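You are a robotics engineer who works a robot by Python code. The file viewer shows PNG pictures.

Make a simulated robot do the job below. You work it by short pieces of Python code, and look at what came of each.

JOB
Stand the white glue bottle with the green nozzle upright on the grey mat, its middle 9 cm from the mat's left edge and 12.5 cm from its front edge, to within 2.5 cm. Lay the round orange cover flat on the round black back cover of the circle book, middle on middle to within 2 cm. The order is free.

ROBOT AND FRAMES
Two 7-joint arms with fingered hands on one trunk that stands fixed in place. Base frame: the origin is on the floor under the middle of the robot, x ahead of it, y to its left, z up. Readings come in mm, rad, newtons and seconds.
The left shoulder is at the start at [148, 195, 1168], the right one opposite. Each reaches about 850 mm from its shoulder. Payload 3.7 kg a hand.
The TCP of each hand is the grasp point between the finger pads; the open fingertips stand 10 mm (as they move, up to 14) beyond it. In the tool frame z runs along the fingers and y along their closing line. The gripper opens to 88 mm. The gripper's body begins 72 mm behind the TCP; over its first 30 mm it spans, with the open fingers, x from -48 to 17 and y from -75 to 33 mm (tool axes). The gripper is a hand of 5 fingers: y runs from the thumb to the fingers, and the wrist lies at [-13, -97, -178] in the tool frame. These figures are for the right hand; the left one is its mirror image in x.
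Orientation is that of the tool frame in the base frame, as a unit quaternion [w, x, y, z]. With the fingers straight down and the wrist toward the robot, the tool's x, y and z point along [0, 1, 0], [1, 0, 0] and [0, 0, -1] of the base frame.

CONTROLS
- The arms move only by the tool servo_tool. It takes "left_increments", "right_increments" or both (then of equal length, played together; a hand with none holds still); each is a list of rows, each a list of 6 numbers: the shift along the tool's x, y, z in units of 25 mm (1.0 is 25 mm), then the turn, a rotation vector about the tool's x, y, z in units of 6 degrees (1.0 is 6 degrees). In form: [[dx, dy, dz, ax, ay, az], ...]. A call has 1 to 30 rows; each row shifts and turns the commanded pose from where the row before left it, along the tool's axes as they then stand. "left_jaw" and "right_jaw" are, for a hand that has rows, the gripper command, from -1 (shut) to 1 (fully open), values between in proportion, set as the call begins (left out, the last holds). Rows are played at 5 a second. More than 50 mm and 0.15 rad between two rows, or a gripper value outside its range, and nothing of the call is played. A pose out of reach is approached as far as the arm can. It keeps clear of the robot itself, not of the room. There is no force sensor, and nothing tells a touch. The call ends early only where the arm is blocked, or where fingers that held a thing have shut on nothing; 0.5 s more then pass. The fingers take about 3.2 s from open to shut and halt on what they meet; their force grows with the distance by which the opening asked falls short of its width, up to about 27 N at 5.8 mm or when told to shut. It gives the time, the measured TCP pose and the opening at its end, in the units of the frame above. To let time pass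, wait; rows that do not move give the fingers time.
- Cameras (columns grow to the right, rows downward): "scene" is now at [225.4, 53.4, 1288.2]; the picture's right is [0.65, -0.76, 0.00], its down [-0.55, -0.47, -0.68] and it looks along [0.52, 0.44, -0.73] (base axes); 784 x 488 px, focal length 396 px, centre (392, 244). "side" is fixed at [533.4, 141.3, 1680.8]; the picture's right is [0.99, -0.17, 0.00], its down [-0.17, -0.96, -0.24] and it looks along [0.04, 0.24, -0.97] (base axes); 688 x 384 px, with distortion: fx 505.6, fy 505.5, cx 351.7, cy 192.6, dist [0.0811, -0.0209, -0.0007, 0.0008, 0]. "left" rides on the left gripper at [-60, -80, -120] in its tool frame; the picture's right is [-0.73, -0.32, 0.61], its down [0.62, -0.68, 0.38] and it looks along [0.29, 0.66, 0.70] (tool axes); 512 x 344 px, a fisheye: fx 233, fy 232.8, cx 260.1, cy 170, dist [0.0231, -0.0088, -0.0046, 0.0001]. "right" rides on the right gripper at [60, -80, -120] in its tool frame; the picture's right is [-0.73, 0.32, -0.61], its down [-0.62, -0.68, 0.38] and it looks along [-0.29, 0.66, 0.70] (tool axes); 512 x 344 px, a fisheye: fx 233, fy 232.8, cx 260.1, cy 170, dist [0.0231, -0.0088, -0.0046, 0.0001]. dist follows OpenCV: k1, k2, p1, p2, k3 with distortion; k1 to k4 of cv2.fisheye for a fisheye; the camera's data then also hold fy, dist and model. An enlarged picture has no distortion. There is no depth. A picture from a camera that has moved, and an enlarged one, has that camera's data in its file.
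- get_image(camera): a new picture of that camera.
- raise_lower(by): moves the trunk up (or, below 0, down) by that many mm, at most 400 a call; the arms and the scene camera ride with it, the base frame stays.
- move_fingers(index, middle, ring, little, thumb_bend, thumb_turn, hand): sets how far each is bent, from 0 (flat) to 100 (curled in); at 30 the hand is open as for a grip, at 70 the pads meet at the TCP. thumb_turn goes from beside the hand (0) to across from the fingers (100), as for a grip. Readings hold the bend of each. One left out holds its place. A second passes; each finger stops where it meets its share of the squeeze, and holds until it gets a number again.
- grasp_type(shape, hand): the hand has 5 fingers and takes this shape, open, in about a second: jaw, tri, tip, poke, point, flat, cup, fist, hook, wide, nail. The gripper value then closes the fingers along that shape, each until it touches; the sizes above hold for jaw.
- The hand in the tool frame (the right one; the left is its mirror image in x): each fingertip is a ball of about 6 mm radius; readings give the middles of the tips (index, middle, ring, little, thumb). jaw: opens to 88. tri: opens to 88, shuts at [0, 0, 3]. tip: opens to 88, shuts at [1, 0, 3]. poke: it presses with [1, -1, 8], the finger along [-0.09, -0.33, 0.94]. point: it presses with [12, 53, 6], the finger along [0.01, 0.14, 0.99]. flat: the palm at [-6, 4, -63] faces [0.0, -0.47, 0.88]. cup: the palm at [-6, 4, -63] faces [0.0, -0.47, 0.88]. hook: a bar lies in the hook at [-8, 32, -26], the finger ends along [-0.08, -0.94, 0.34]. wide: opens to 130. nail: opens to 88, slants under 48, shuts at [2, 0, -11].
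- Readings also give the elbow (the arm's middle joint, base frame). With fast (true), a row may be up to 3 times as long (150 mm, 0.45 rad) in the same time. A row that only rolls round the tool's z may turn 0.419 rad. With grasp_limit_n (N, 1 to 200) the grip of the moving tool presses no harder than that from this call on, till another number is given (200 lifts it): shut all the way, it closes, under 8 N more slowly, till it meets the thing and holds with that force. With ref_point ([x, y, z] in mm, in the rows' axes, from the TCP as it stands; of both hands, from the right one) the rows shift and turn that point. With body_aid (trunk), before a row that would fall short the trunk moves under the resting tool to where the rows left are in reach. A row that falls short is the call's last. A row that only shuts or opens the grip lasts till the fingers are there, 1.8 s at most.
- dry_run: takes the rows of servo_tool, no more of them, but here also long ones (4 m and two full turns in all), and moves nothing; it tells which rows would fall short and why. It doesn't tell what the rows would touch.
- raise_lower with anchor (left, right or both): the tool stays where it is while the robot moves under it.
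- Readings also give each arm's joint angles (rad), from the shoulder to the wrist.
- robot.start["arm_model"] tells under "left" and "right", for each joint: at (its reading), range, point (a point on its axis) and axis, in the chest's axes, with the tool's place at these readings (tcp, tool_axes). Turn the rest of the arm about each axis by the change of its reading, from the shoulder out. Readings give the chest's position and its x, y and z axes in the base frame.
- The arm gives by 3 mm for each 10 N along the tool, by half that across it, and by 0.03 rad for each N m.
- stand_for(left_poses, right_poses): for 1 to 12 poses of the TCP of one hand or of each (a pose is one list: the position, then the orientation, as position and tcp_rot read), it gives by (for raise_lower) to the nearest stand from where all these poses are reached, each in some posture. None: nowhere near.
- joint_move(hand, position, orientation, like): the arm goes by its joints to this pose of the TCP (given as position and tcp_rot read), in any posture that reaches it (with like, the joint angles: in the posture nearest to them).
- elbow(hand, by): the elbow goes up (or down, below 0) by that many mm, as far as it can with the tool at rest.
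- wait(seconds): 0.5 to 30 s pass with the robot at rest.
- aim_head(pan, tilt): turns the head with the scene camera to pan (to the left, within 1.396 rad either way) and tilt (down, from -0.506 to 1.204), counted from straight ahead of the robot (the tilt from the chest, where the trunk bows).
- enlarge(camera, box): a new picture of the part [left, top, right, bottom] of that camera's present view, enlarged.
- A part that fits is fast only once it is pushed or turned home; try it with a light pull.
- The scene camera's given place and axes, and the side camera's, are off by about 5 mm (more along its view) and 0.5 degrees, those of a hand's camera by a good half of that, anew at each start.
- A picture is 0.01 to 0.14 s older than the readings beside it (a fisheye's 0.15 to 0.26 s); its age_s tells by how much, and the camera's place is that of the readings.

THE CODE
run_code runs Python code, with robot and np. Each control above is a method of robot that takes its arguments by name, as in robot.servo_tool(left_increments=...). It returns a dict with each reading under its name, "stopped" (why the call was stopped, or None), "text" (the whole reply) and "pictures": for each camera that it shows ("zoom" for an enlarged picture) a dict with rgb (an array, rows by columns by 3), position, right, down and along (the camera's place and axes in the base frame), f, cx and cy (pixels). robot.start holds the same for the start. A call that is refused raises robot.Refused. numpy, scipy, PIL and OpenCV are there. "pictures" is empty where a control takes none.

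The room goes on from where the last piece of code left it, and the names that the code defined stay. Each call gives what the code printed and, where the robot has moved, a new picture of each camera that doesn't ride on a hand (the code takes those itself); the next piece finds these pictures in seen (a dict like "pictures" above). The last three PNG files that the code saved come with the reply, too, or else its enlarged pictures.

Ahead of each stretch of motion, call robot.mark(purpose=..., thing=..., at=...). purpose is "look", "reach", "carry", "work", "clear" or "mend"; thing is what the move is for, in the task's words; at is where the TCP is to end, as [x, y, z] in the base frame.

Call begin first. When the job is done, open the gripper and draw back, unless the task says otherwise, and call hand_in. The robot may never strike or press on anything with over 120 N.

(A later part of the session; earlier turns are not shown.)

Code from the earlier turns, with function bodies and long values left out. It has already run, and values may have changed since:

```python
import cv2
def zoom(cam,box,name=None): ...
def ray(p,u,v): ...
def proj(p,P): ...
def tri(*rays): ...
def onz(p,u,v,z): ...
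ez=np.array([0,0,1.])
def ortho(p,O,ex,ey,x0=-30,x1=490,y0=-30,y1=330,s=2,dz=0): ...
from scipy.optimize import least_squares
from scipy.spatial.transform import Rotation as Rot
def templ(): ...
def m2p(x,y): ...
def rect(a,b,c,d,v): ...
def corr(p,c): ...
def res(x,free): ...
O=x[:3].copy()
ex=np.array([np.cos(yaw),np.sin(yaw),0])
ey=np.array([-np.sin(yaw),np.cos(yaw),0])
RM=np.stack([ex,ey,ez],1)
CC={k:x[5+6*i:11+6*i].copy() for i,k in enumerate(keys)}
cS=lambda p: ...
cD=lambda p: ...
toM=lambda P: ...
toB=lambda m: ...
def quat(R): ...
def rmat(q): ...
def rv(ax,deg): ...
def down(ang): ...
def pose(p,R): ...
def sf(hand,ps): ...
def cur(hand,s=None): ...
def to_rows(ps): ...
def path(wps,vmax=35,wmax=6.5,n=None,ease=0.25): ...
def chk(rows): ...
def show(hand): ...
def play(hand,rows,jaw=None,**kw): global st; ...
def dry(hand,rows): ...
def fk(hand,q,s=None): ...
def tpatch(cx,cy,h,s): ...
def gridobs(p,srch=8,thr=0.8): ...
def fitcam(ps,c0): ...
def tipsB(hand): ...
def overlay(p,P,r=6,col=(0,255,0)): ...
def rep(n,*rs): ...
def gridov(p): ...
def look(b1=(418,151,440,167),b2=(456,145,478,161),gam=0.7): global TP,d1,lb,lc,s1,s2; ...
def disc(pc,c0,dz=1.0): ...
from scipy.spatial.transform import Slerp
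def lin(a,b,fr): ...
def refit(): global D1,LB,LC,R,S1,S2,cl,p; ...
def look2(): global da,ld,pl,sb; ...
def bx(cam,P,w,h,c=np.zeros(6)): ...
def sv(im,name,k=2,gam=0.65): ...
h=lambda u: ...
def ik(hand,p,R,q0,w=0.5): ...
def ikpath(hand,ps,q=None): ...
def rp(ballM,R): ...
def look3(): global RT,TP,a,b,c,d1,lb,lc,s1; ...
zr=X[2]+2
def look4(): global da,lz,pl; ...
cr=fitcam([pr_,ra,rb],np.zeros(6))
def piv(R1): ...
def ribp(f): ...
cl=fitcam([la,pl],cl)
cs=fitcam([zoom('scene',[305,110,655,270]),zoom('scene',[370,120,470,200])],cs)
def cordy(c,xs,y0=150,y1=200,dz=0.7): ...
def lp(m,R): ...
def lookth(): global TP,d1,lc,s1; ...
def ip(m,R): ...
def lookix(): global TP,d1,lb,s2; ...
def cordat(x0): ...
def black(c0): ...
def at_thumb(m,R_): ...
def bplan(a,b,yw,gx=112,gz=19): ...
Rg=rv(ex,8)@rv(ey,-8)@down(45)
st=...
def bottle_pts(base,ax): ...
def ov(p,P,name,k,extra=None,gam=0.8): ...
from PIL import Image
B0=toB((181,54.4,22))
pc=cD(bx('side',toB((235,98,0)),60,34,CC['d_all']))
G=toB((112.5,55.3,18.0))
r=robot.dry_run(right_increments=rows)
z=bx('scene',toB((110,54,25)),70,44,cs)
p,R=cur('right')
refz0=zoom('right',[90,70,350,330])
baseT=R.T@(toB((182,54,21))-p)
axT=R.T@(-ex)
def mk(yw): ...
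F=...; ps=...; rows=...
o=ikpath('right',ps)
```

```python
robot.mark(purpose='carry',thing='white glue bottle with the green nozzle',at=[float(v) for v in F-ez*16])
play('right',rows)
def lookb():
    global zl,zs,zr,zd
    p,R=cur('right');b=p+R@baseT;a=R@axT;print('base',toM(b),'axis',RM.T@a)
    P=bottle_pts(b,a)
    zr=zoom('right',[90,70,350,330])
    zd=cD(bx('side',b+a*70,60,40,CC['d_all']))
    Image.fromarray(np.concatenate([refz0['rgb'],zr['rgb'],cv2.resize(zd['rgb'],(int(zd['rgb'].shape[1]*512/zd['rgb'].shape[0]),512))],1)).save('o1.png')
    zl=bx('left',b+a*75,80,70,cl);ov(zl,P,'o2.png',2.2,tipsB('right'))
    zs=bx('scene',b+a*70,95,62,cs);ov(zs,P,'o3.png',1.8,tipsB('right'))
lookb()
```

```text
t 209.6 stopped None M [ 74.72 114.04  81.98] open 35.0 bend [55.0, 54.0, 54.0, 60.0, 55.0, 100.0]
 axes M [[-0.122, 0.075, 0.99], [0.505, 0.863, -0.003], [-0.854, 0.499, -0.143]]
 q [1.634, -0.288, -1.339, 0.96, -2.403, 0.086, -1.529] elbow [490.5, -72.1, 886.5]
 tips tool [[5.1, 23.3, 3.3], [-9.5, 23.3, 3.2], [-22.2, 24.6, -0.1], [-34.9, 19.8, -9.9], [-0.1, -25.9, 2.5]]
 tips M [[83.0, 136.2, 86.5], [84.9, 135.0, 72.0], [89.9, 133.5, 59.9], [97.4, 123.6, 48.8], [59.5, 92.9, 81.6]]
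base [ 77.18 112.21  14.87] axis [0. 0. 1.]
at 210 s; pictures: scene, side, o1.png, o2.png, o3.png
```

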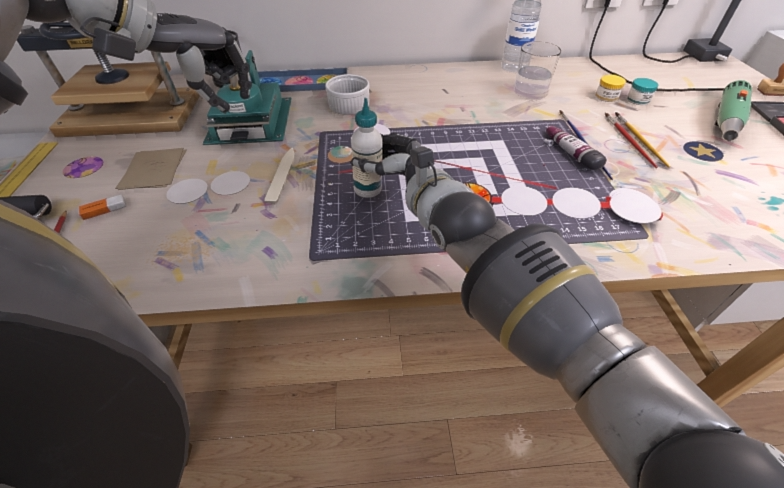

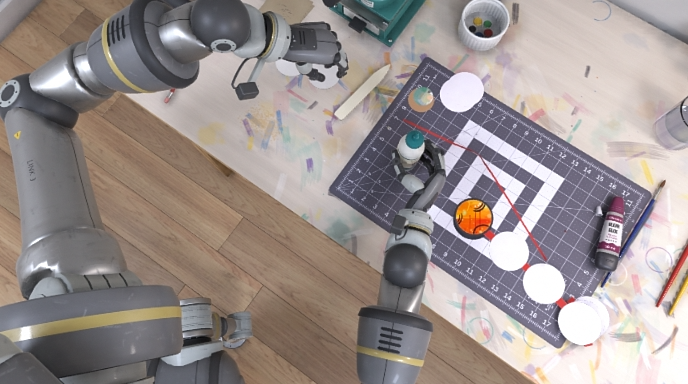

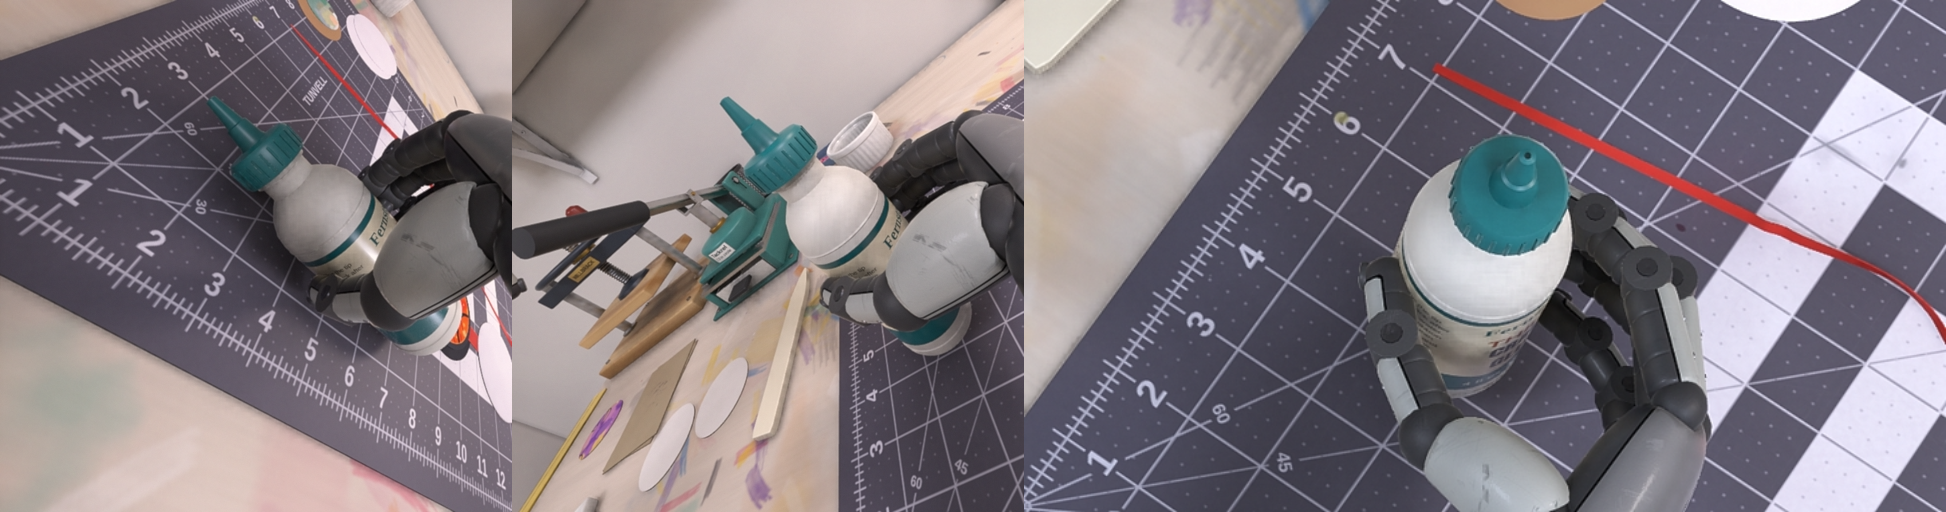

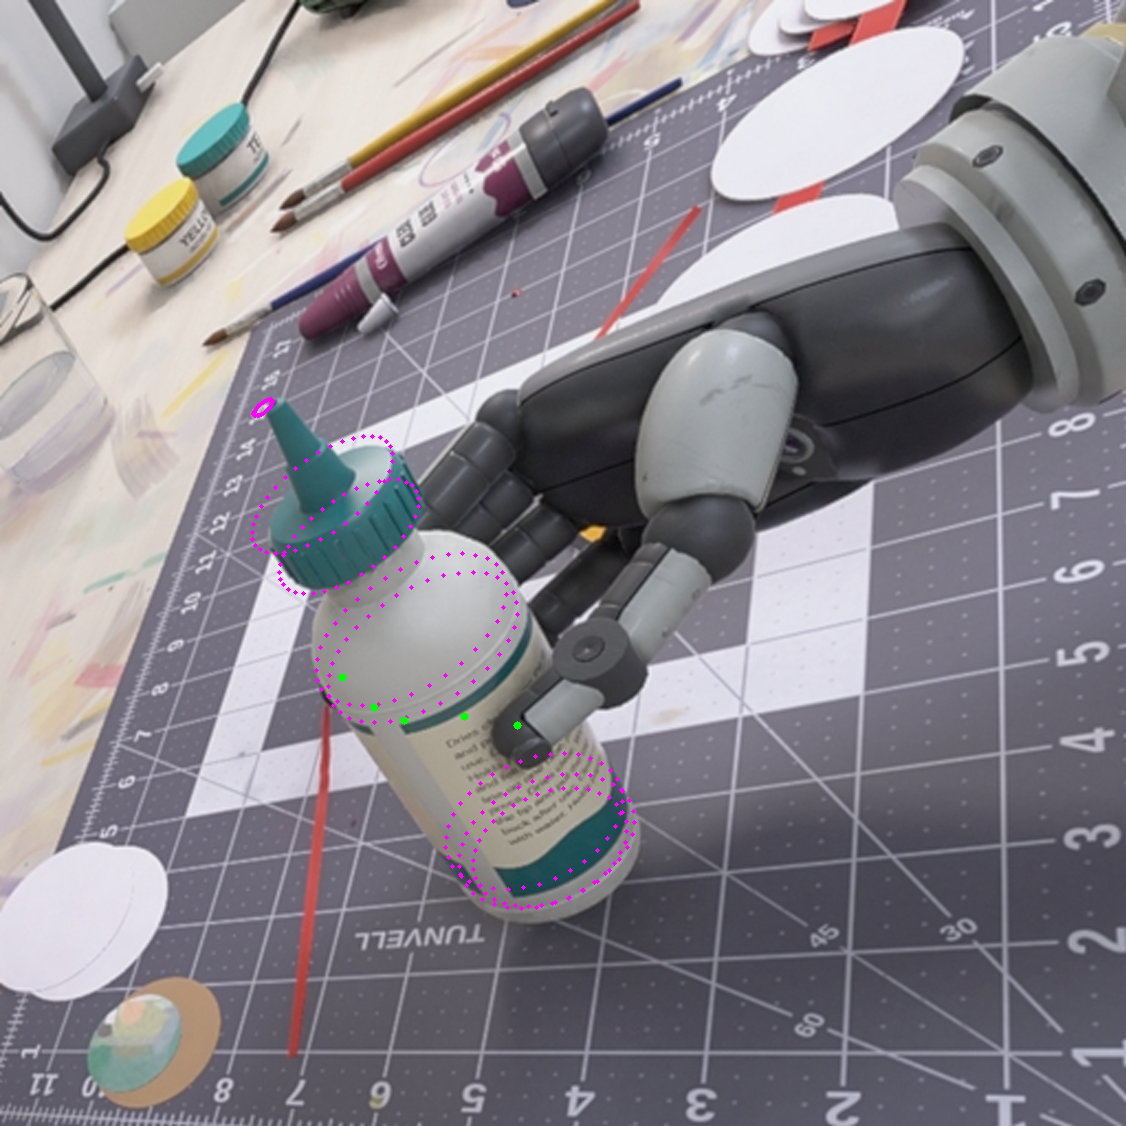

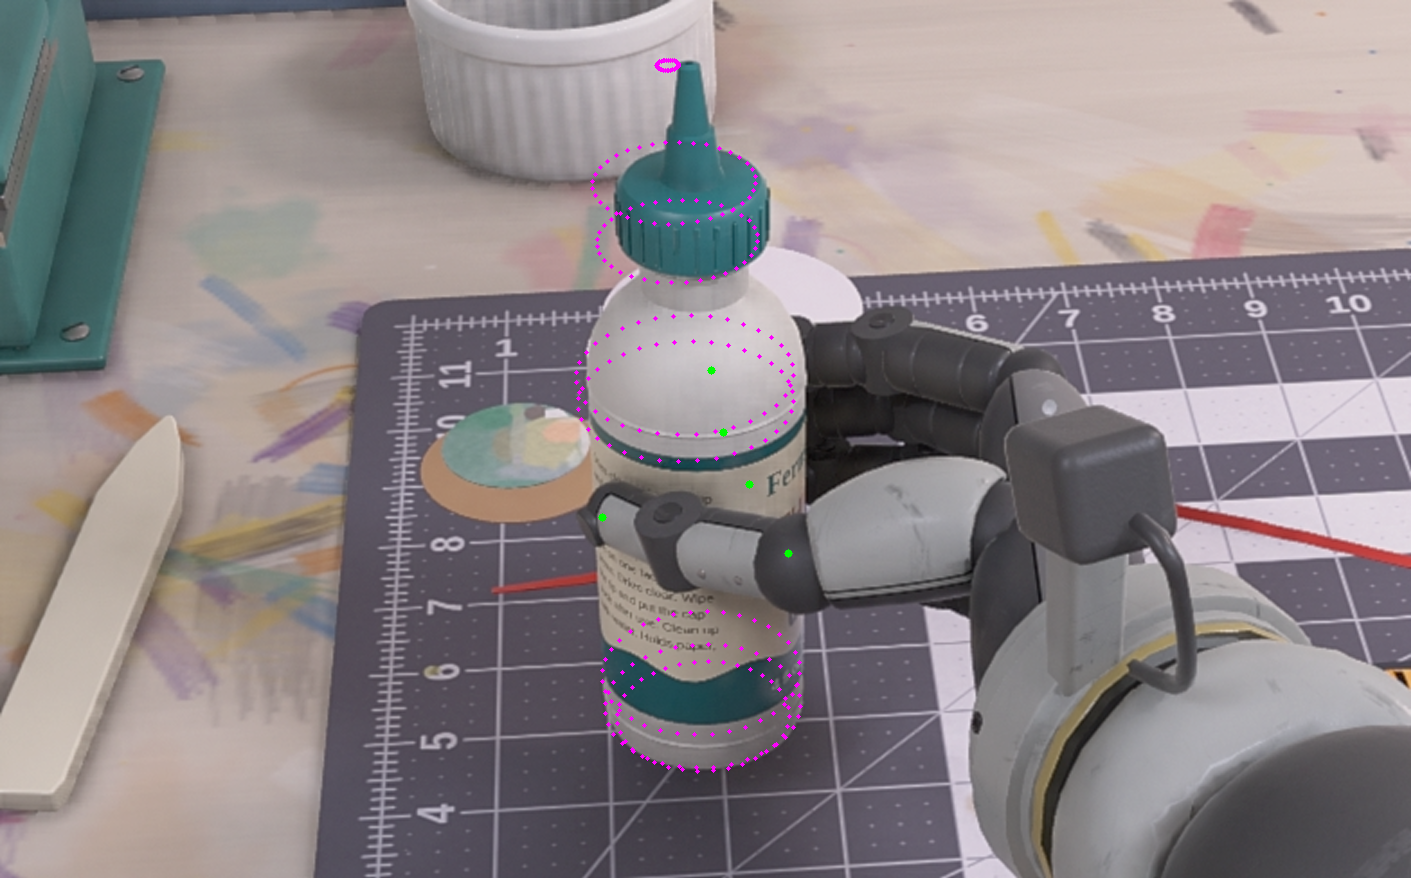

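```python
p,R=cur('right')
R2=rv(ey,-1.0)@rv(ex,-0.4)@R
tg=p+RM@np.array([-1.0,0.8,-16])
robot.mark(purpose='carry',thing='white glue bottle with the green nozzle',at=[float(v) for v in tg])
rows=to_rows(lin((p,R),(tg,R2),[0.22,0.52,0.76,0.92,1.0]))
r=robot.dry_run(right_increments=rows);print(r['text'])
zl0,zs0,zr0=zl,zs,zr
if 'every row is in reach' in r['text']:
    play('right',rows)
lookb()
```

```text
every row is in reach
right fingertips at the last pose, as now bent (base frame): [[697.0, 410.0, 834.0], [699.0, 408.0, 819.0], [700.0, 403.0, 807.0], [699.0, 391.0, 796.0], [650.0, 397.0, 829.0]]
t 210.8 stopped None M [ 75.57 115.88  65.98] open 35.0 bend [55.0, 54.0, 54.0, 60.0, 55.0, 100.0]
 axes M [[-0.139, 0.084, 0.987], [0.506, 0.863, -0.003], [-0.852, 0.499, -0.162]]
 q [1.642, -0.298, -1.382, 0.913, -2.386, 0.052, -1.527] elbow [491.2, -66.8, 889.5]
 tips tool [[5.1, 23.3, 3.3], [-9.5, 23.3, 3.2], [-22.2, 24.6, -0.1], [-34.9, 19.8, -9.9], [-0.1, -25.9, 2.5]]
 tips M [[83.8, 138.1, 70.4], [85.9, 136.8, 56.0], [91.2, 135.2, 44.0], [98.8, 125.1, 33.1], [60.4, 94.8, 65.6]]
base [ 79.16 113.42  -1.06] axis [-0.01  0.01  1.  ]
at 211 s; pictures: scene, side, o1.png, o2.png, o3.png
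```

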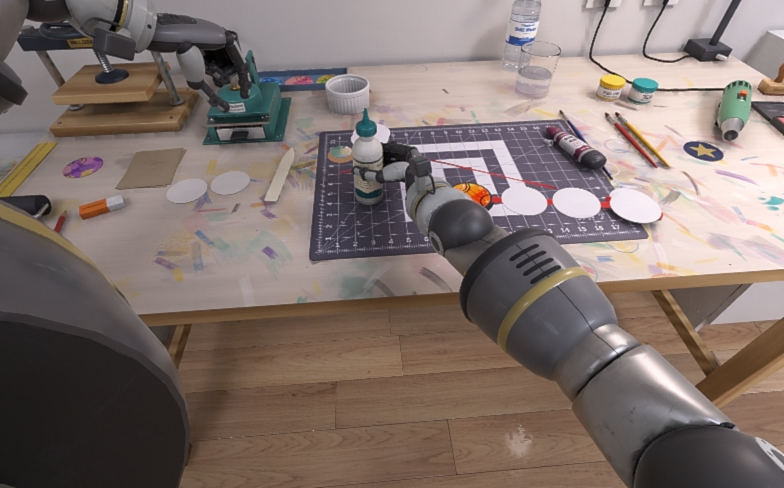

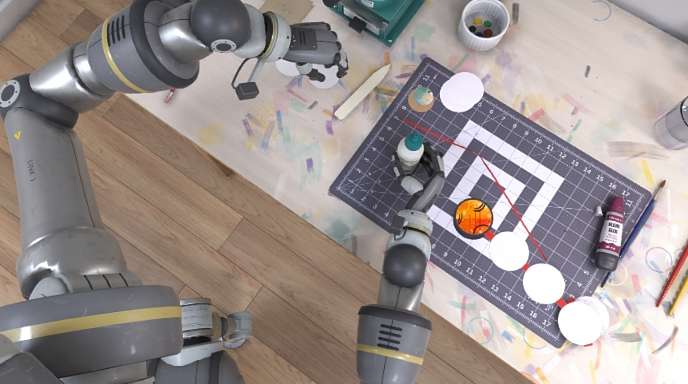

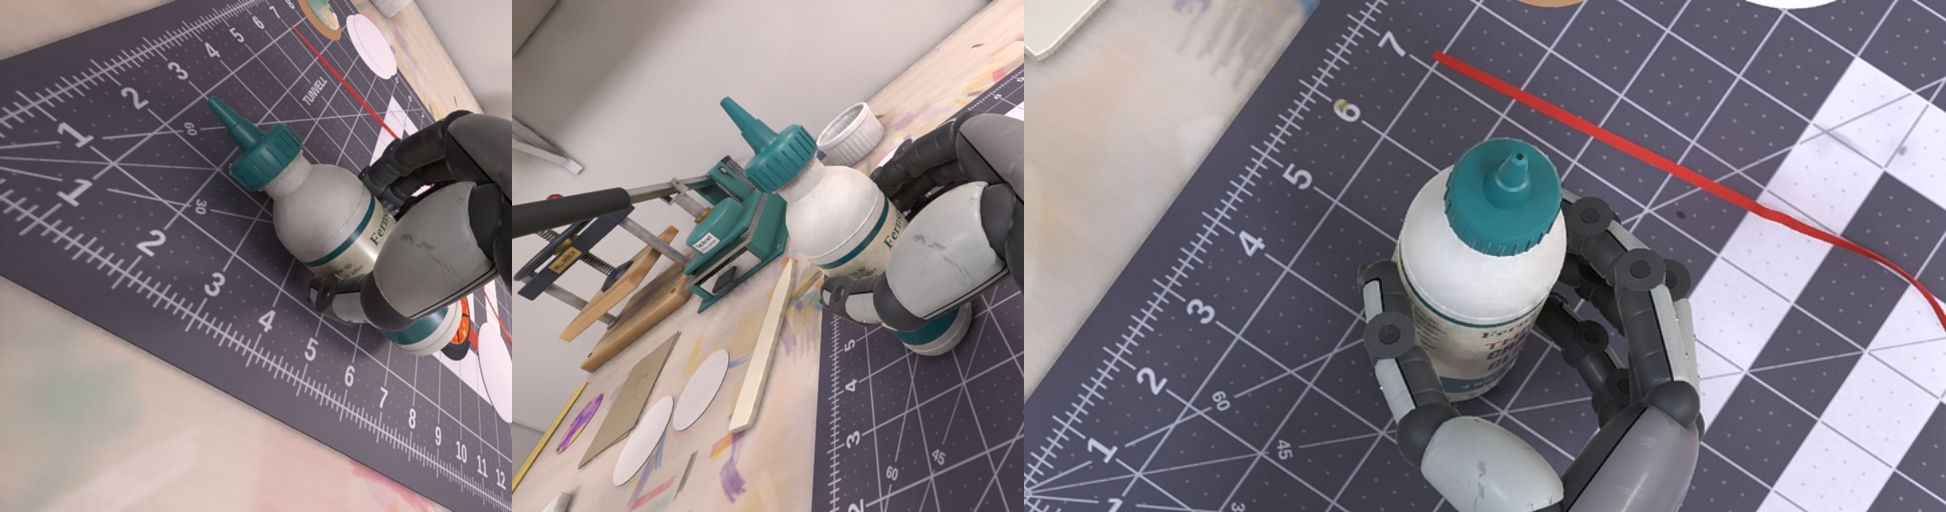

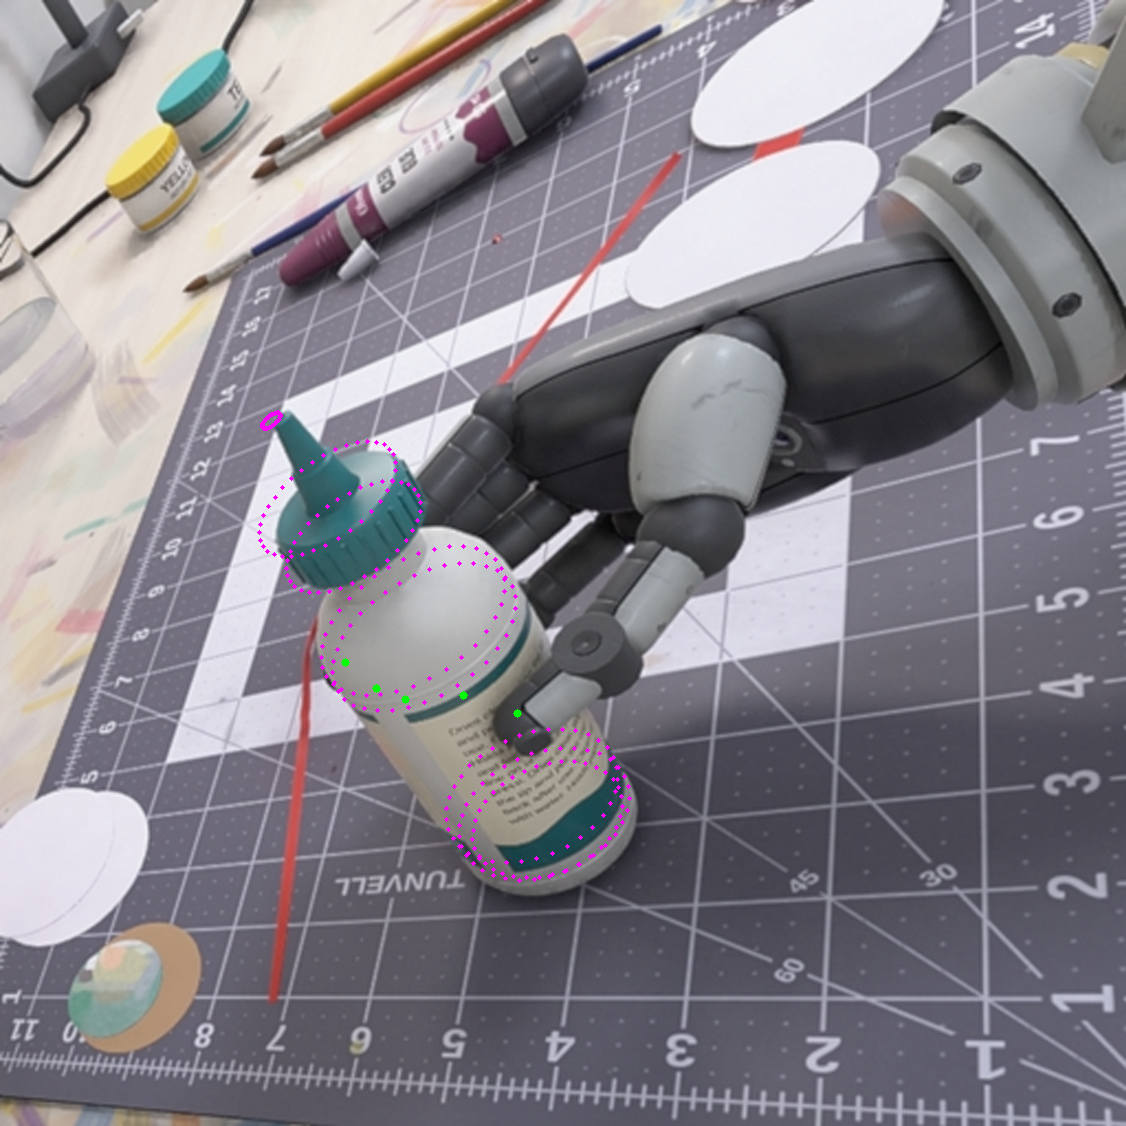

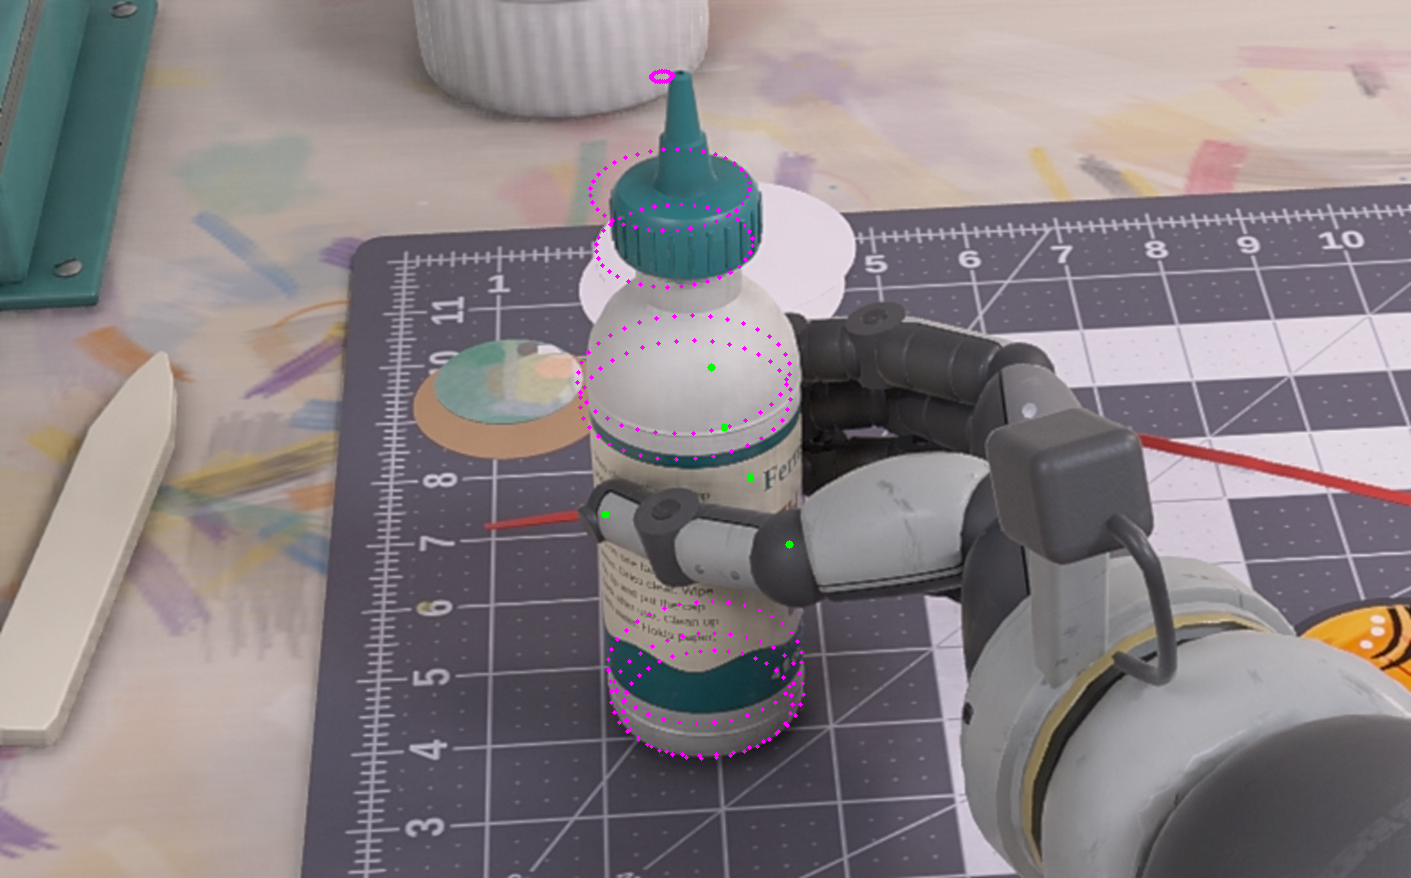

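```python
a=bx('scene',toB((78,105,4)),38,28,cs);b=bx('left',toB((70,112,4)),34,34,cl);c=bx('right',toB((78,105,4)),45,45,cr)
ims=[ortho(q,O,ex,ey,38,118,72,152,8,0) for q in(a,b,c)]
out=[]
for im in ims:
    im=((im/255.)**0.5*255).astype(np.uint8).copy()
    for gx in (50.8,76.2,101.6):
        for gy in(76.2,101.6,127):
            cv2.drawMarker(im,(int(round((gx-38)*8)),int(round((152-gy)*8))),(255,0,0),cv2.MARKER_CROSS,10,1)
    out.append(im)
Image.fromarray(np.concatenate(out,1)).save('o1.png')
g=lambda z:cv2.cvtColor(z['rgb'],cv2.COLOR_RGB2GRAY).astype(np.float32)
for nm,(x0,y0,x1,y1) in dict(label=(335,215,385,265),cap=(250,135,292,175),hand=(440,125,500,175)).items():
    w=np.eye(2,3,dtype=np.float32);w[:,2]=[x0,y0]
    try:
        _,w=cv2.findTransformECC(g(zr0)[y0:y1,x0:x1].copy(),g(zr),w,cv2.MOTION_TRANSLATION);print(nm,w[:,2]-[x0,y0])
    except Exception as e: print(nm,'fail')
```

```text
label [ 0.02 -0.01]
cap [-0.14 -0.07]
hand [0.11 0.09]
at 211 s; pictures: o1.png
```

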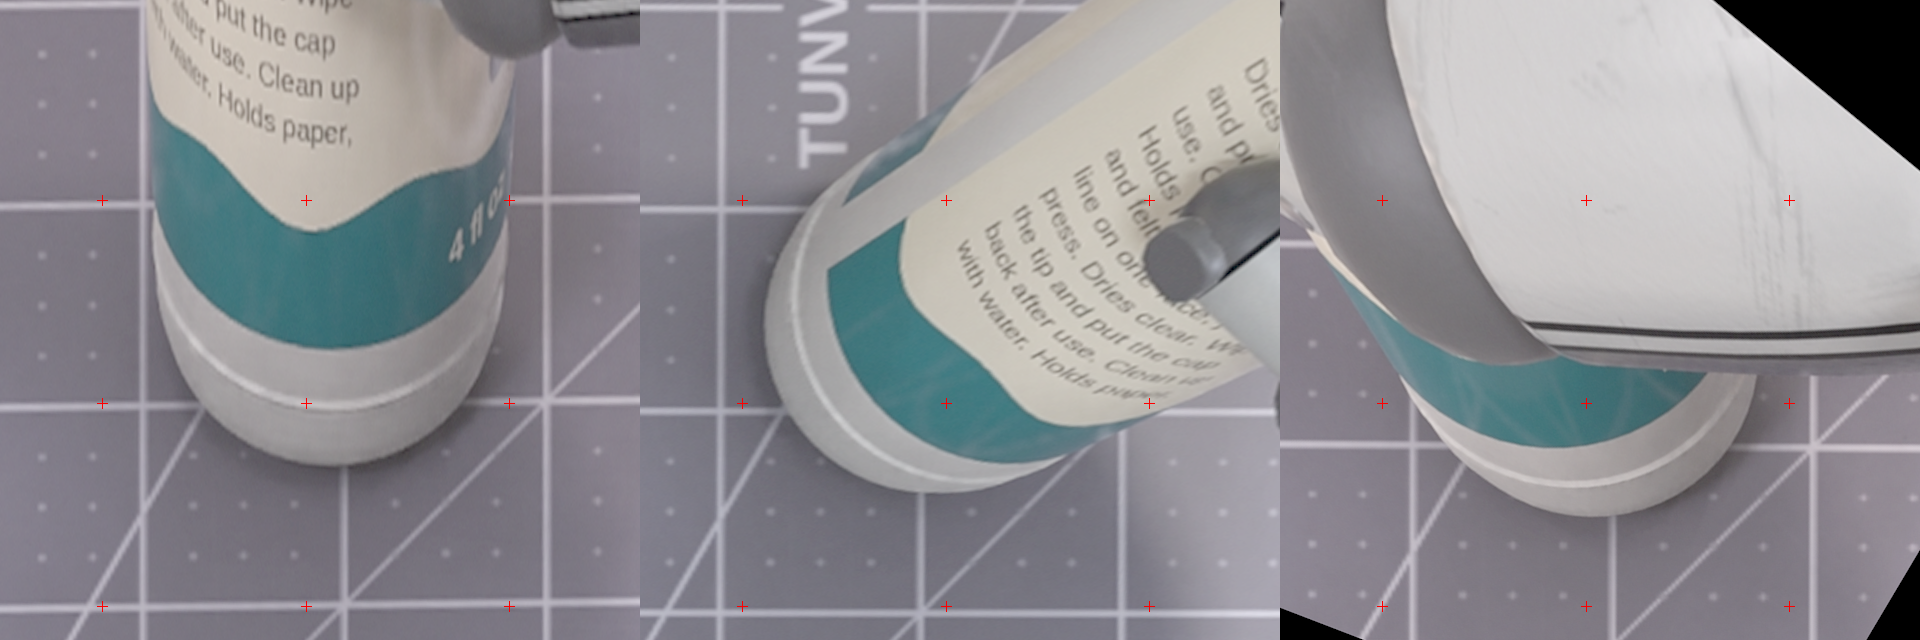

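```python
def shift():
    z=zoom('right',[90,70,350,330]);o={}
    for nm,(x0,y0,x1,y1) in dict(label=(335,215,385,265),cap=(250,135,292,175),hand=(440,125,500,175)).items():
        w=np.eye(2,3,dtype=np.float32);w[:,2]=[x0,y0]
        try:
            _,w=cv2.findTransformECC(g(zr0)[y0:y1,x0:x1].copy(),g(z),w,cv2.MOTION_TRANSLATION);o[nm]=w[:,2]-[x0,y0]
        except Exception as e: o[nm]=None
    print(o);return o
def basev():
    a=bx('scene',toB((78,105,4)),38,28,cs);b=bx('left',toB((70,112,4)),34,34,cl);c=bx('right',toB((78,105,4)),45,45,cr)
    Image.fromarray(np.concatenate([((ortho(q,O,ex,ey,38,118,72,152,8,0)/255.)**0.5*255).astype(np.uint8) for q in(a,b,c)],1)).save('o1.png')
p,R=cur('right');tg=p-ez*2.8
robot.mark(purpose='carry',thing='white glue bottle with the green nozzle',at=[float(v) for v in tg])
play('right',to_rows(lin((p,R),(tg,R),[0.6,1.0])))
shift();basev()
```

```text
t 211.6 stopped None M [ 73.66 115.1   63.68] open 35.1 bend [55.0, 54.0, 54.0, 60.0, 55.0, 100.0]
 axes M [[-0.139, 0.083, 0.987], [0.505, 0.863, -0.002], [-0.852, 0.498, -0.162]]
 q [1.642, -0.302, -1.389, 0.902, -2.382, 0.042, -1.527] elbow [490.6, -68.5, 890.4]
 tips tool [[5.1, 23.3, 3.3], [-8.8, 24.1, 2.8], [-22.2, 24.6, -0.1], [-34.9, 19.8, -9.9], [-0.1, -25.9, 2.5]]
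 tips M [[81.9, 137.3, 68.1], [84.7, 136.6, 54.5], [89.2, 134.4, 41.7], [96.9, 124.4, 30.8], [58.5, 94.0, 63.2]]
{'label': array([-1.3 , -0.69]), 'cap': array([-2.47, -0.  ]), 'hand': array([0.11, 0.08])}
at 212 s; pictures: scene, side, o1.png
```

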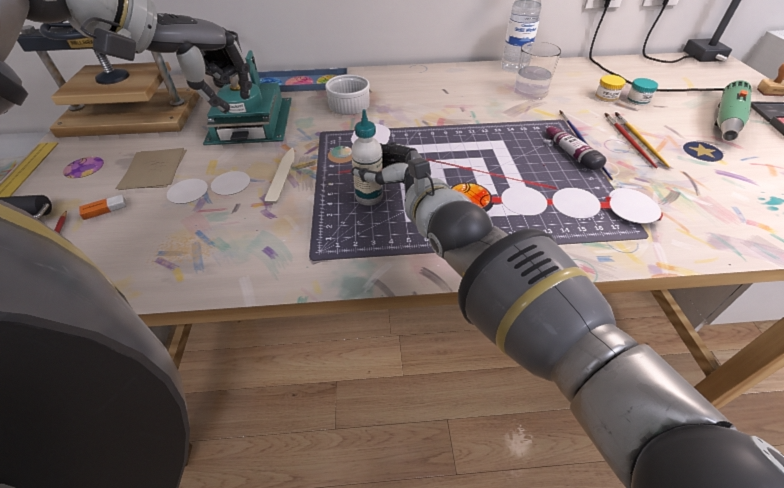

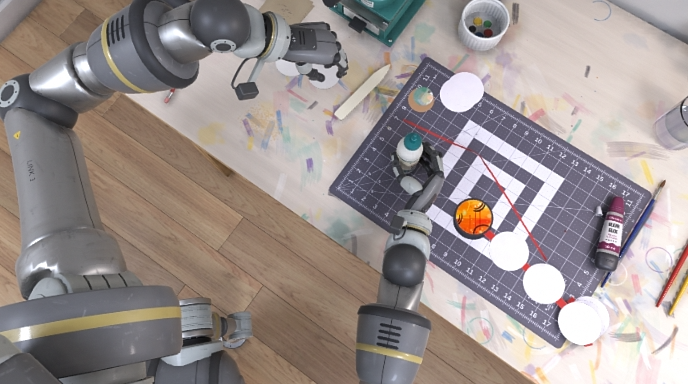

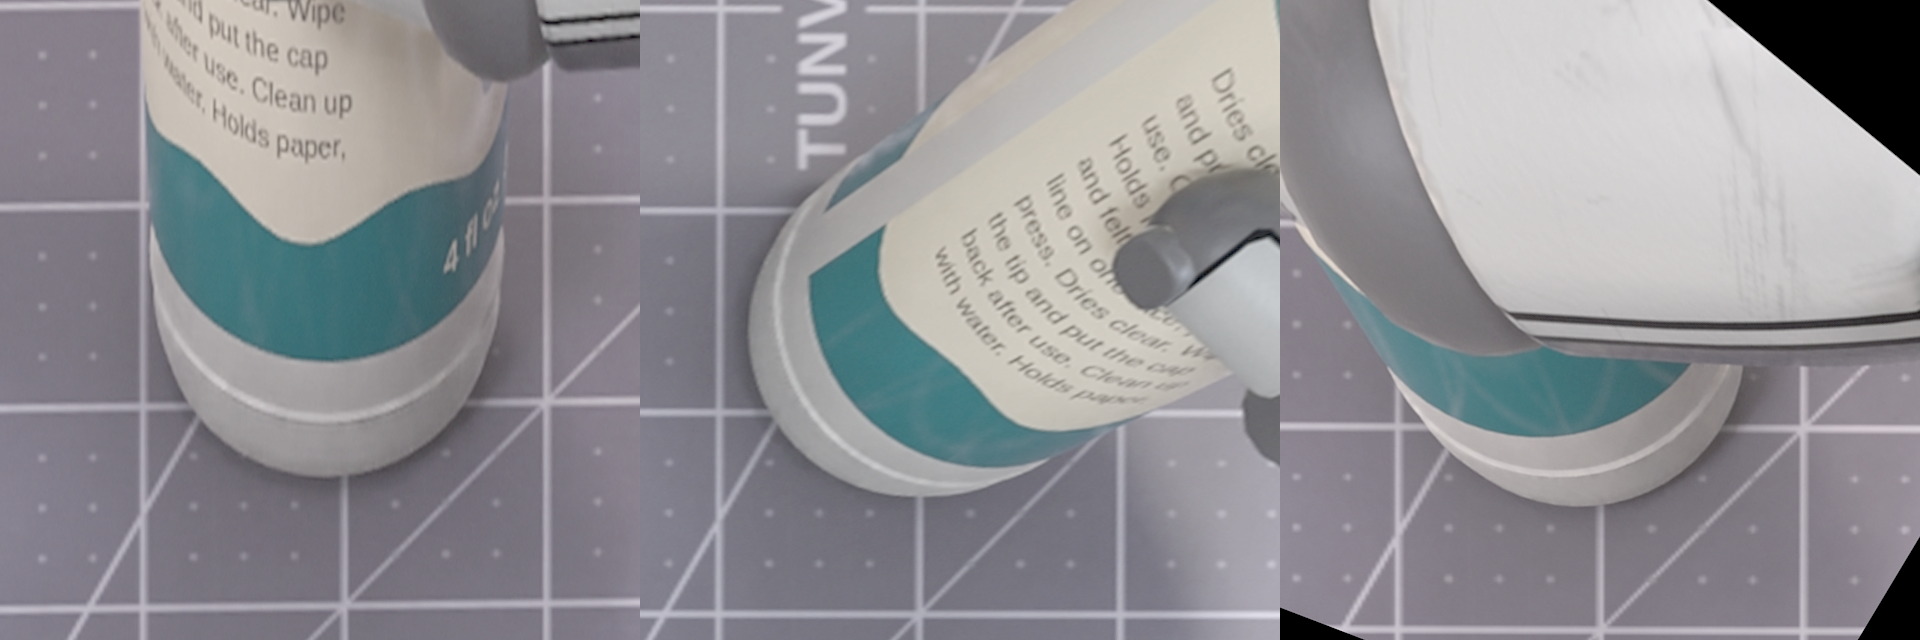

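```python
p,R=cur('right');m=toM(p)
d=RM.T@(-R[:,2]);d[2]=0;d/=np.linalg.norm(d)
Re=rv(ez,-10)@R
wps=[(p,R),(toB(m+d*42+[0,0,10]),R),(toB((175,35,118)),rv(ez,-4)@R),(toB((245,-55,165)),Re)]
ps=path(wps,vmax=26);rows=to_rows(ps);chk(rows)
for a_ in ps[:6]: print((R.T@(a_[0]-p)).round(1))
r=robot.dry_run(right_increments=rows);print(r['text'])
print(ikpath('right',ps)[-1])
robot.mark(purpose='clear',thing='white glue bottle with the green nozzle',at=[float(v) for v in ps[-1][0]])
play('right',[[0]*6],jaw=0.7)
ft=np.array(st['right_fingertips'])
if 'every row is in reach' in r['text'] and np.abs(ft[:,1]).min()>36:
    play('right',rows)
a=bx('scene',toB((150,110,50)),125,78,cs);sv(a['rgb'],'o1.png',1.8,0.8)
da=zoom('side',[320,50,660,360]);sv(ortho(cD(da),O,ex,ey,-40,520,-30,310,2.6),'o2.png',1,0.8)
```

```text
rows 15 max mm 22.453420350941535 max rad 0.02043369484021608
[0. 0. 0.]
[ 0.   0.3 -5.2]
[  0.4   0.7 -16.4]
[  1.8   0.6 -33.3]
[  5.3  -1.2 -54.5]
[ 11.3  -4.2 -75.3]
every row is in reach
right fingertips at the last pose, as now bent (base frame): [[699.0, 165.0, 932.0], [700.0, 163.0, 919.0], [701.0, 158.0, 905.0], [698.0, 145.0, 894.0], [650.0, 160.0, 927.0]]
(array([ 1.43,  0.34, -0.97,  1.92, -2.6 ,  0.58, -1.36]), np.float64(4.2534797679941844e-05), array([[ 408.74, -517.83,   72.76],
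       [ 392.  , -419.11,   95.65],
       [ 317.77, -243.67,  181.46]]))
t 213.2 stopped None M [ 74.01 113.47  61.68] open 76.4 bend [36.0, 36.0, 36.0, 38.0, 36.0, 98.0]
 axes M [[-0.139, 0.084, 0.987], [0.506, 0.863, -0.003], [-0.852, 0.499, -0.162]]
 q [1.641, -0.302, -1.388, 0.904, -2.384, 0.044, -1.527] elbow [487.0, -70.0, 887.8]
 tips tool [[5.0, 43.4, 3.5], [-9.8, 43.0, 4.3], [-22.4, 43.6, 1.4], [-36.0, 42.1, -13.2], [0.0, -44.1, 2.6]]
 tips M [[92.3, 153.1, 65.9], [93.5, 151.9, 51.2], [98.0, 149.9, 39.2], [111.5, 140.2, 28.2], [49.5, 76.7, 61.4]]
t 216.8 stopped None M [245.28 -55.09 163.38] open 76.5 bend [36.0, 36.0, 36.0, 37.0, 36.0, 98.0]
 axes M [[-0.124, 0.107, 0.987], [0.65, 0.76, -0.0], [-0.75, 0.641, -0.164]]
 q [1.422, 0.34, -0.97, 1.923, -2.611, 0.583, -1.351] elbow [463.6, -281.8, 836.2]
 tips tool [[5.0, 43.4, 3.5], [-9.8, 43.0, 4.3], [-22.4, 43.6, 1.4], [-36.0, 42.1, -13.2], [0.0, -44.1, 2.6]]
 tips M [[270.2, -19.3, 167.7], [271.2, -20.7, 153.0], [275.3, -23.4, 141.0], [287.0, -35.4, 130.0], [214.7, -87.0, 163.0]]
at 217 s; pictures: scene, side, o1.png, o2.png
```

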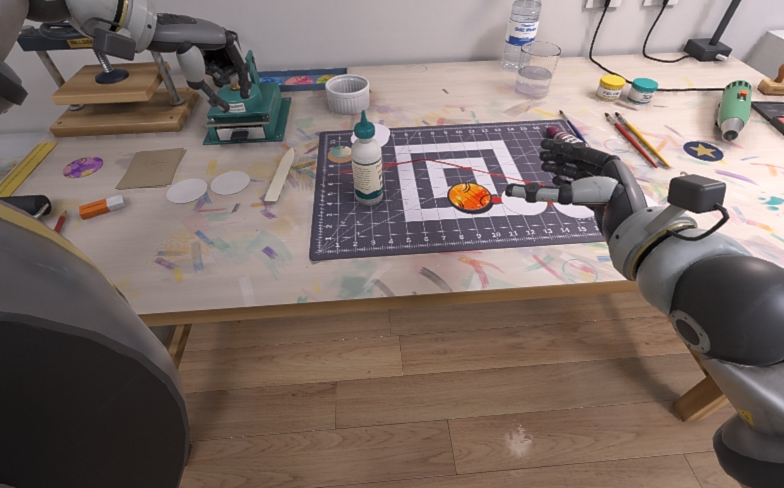

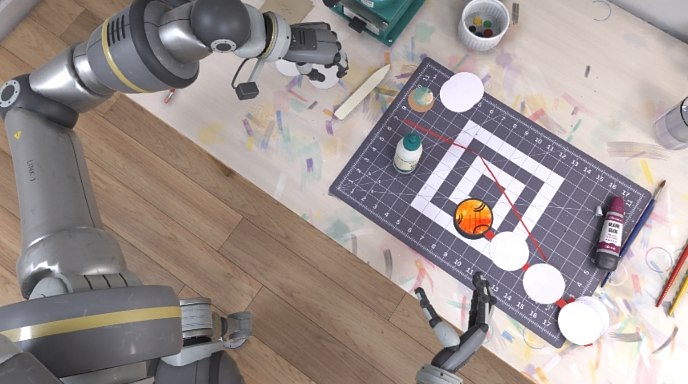

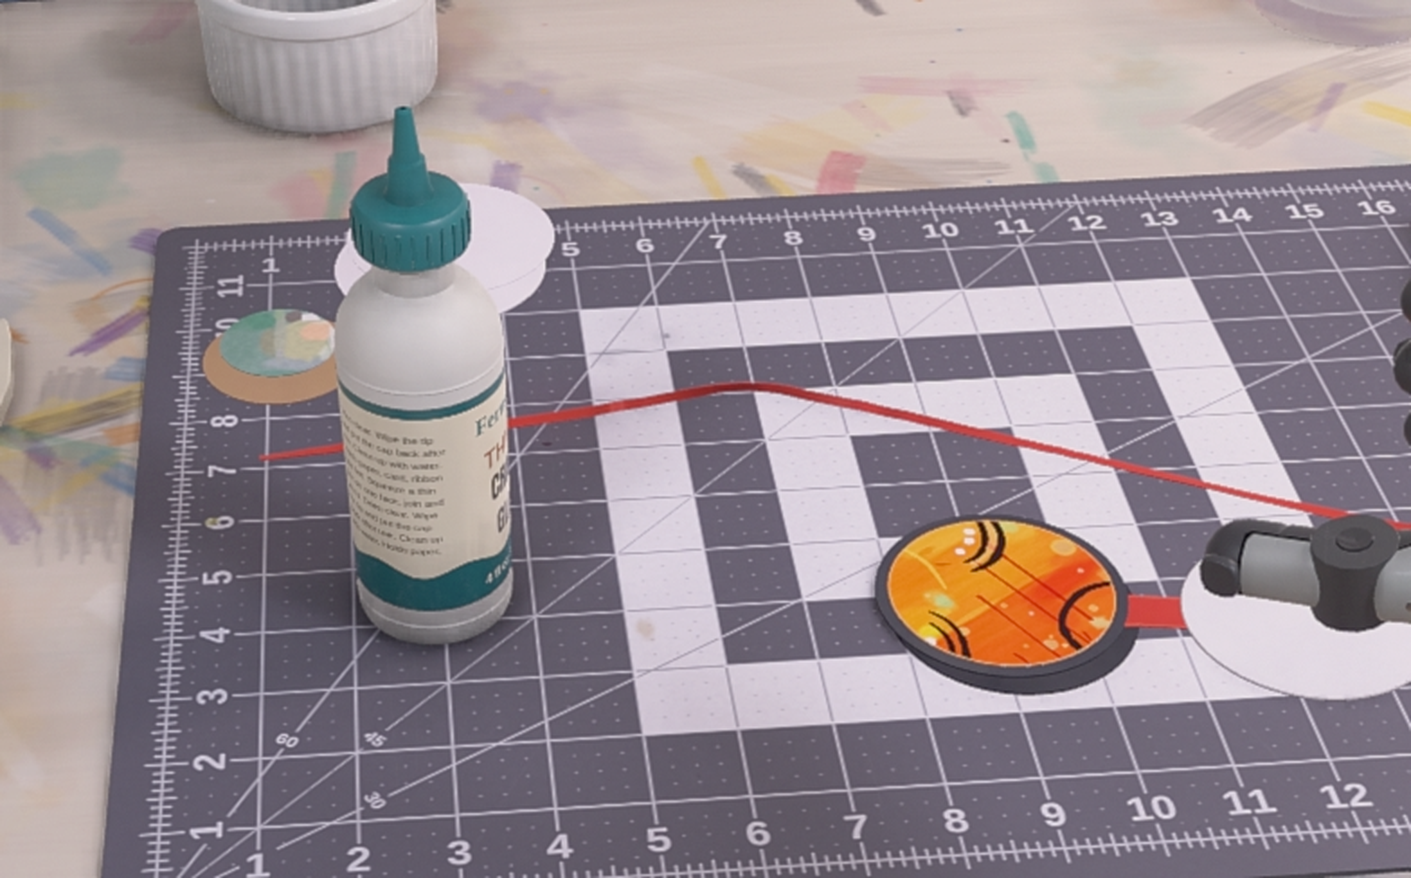

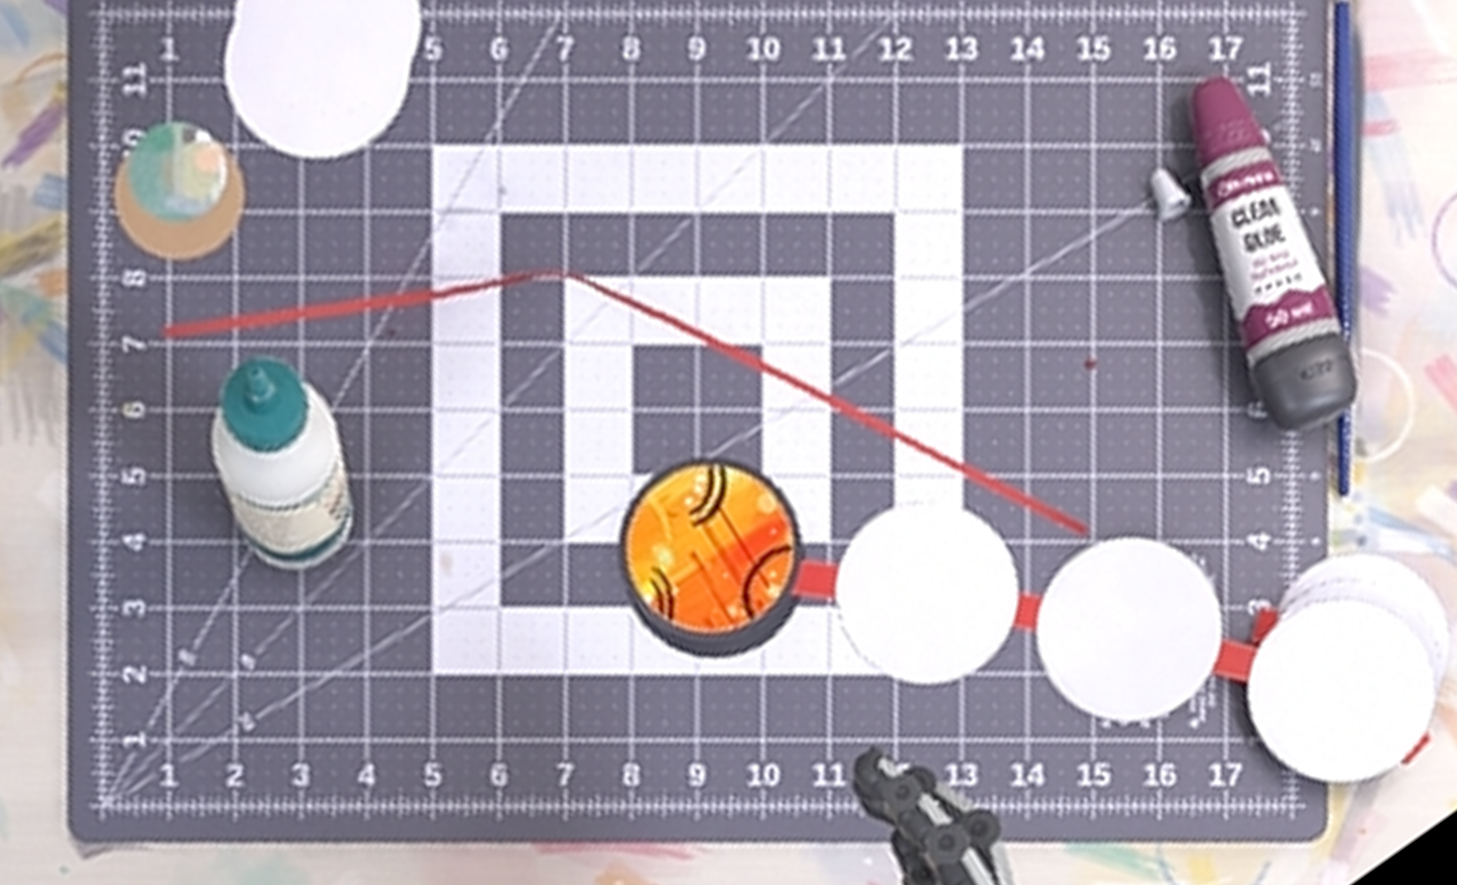

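```python
pb=cD(bx('side',toB((50,75,0)),84,60,CC['d_all']))
im=ortho(pb,O,ex,ey,-25,125,-25,185,6,0).copy()
cv2.circle(im,(int((77+25)*6),int((185-112)*6)),int(21.5*6),(255,0,255),1);Image.fromarray(im).save('o1.png')
pc=cD(bx('side',toB((235,98,0)),60,34,CC['d_all']));oc=disc(pc,(233,99),1.5)[0];print('orange',oc)
from scipy.ndimage import map_coordinates
gI=ortho(pc,O,ex,ey,180,300,45,145,10,0.8).astype(float)[...,1];pts=[]
for an in np.radians(np.arange(215,330,3)):
    rr=np.arange(30,41,0.1);x=235+rr*np.cos(an);y=92+rr*np.sin(an)
    v=map_coordinates(gI,[(145-y)*10,(x-180)*10],order=1);k=np.argmax((v>130)&(rr>33));pts.append((x[k],y[k]))
pts=np.array(pts);bc=least_squares(lambda c:np.hypot(*(pts-c).T)-35.2,[235,92]).x;print('black',bc,'offset',np.linalg.norm(bc-oc[:2]))
s0=robot.start['pictures']['side']['rgb'];s1=robot.get_image(camera='side')['pictures']['side']['rgb']
sv(np.concatenate([s0,s1],0),'o2.png',1.7,1)
sv(bx('right',toB((234,97,1)),30,30,cr)['rgb'],'o3.png',1.8,0.7)
```

```text
orange [233.5   98.42  31.96]
black [235.25  91.63] offset 7.015975445239506
at 217 s; pictures: o1.png, o2.png, o3.png
```

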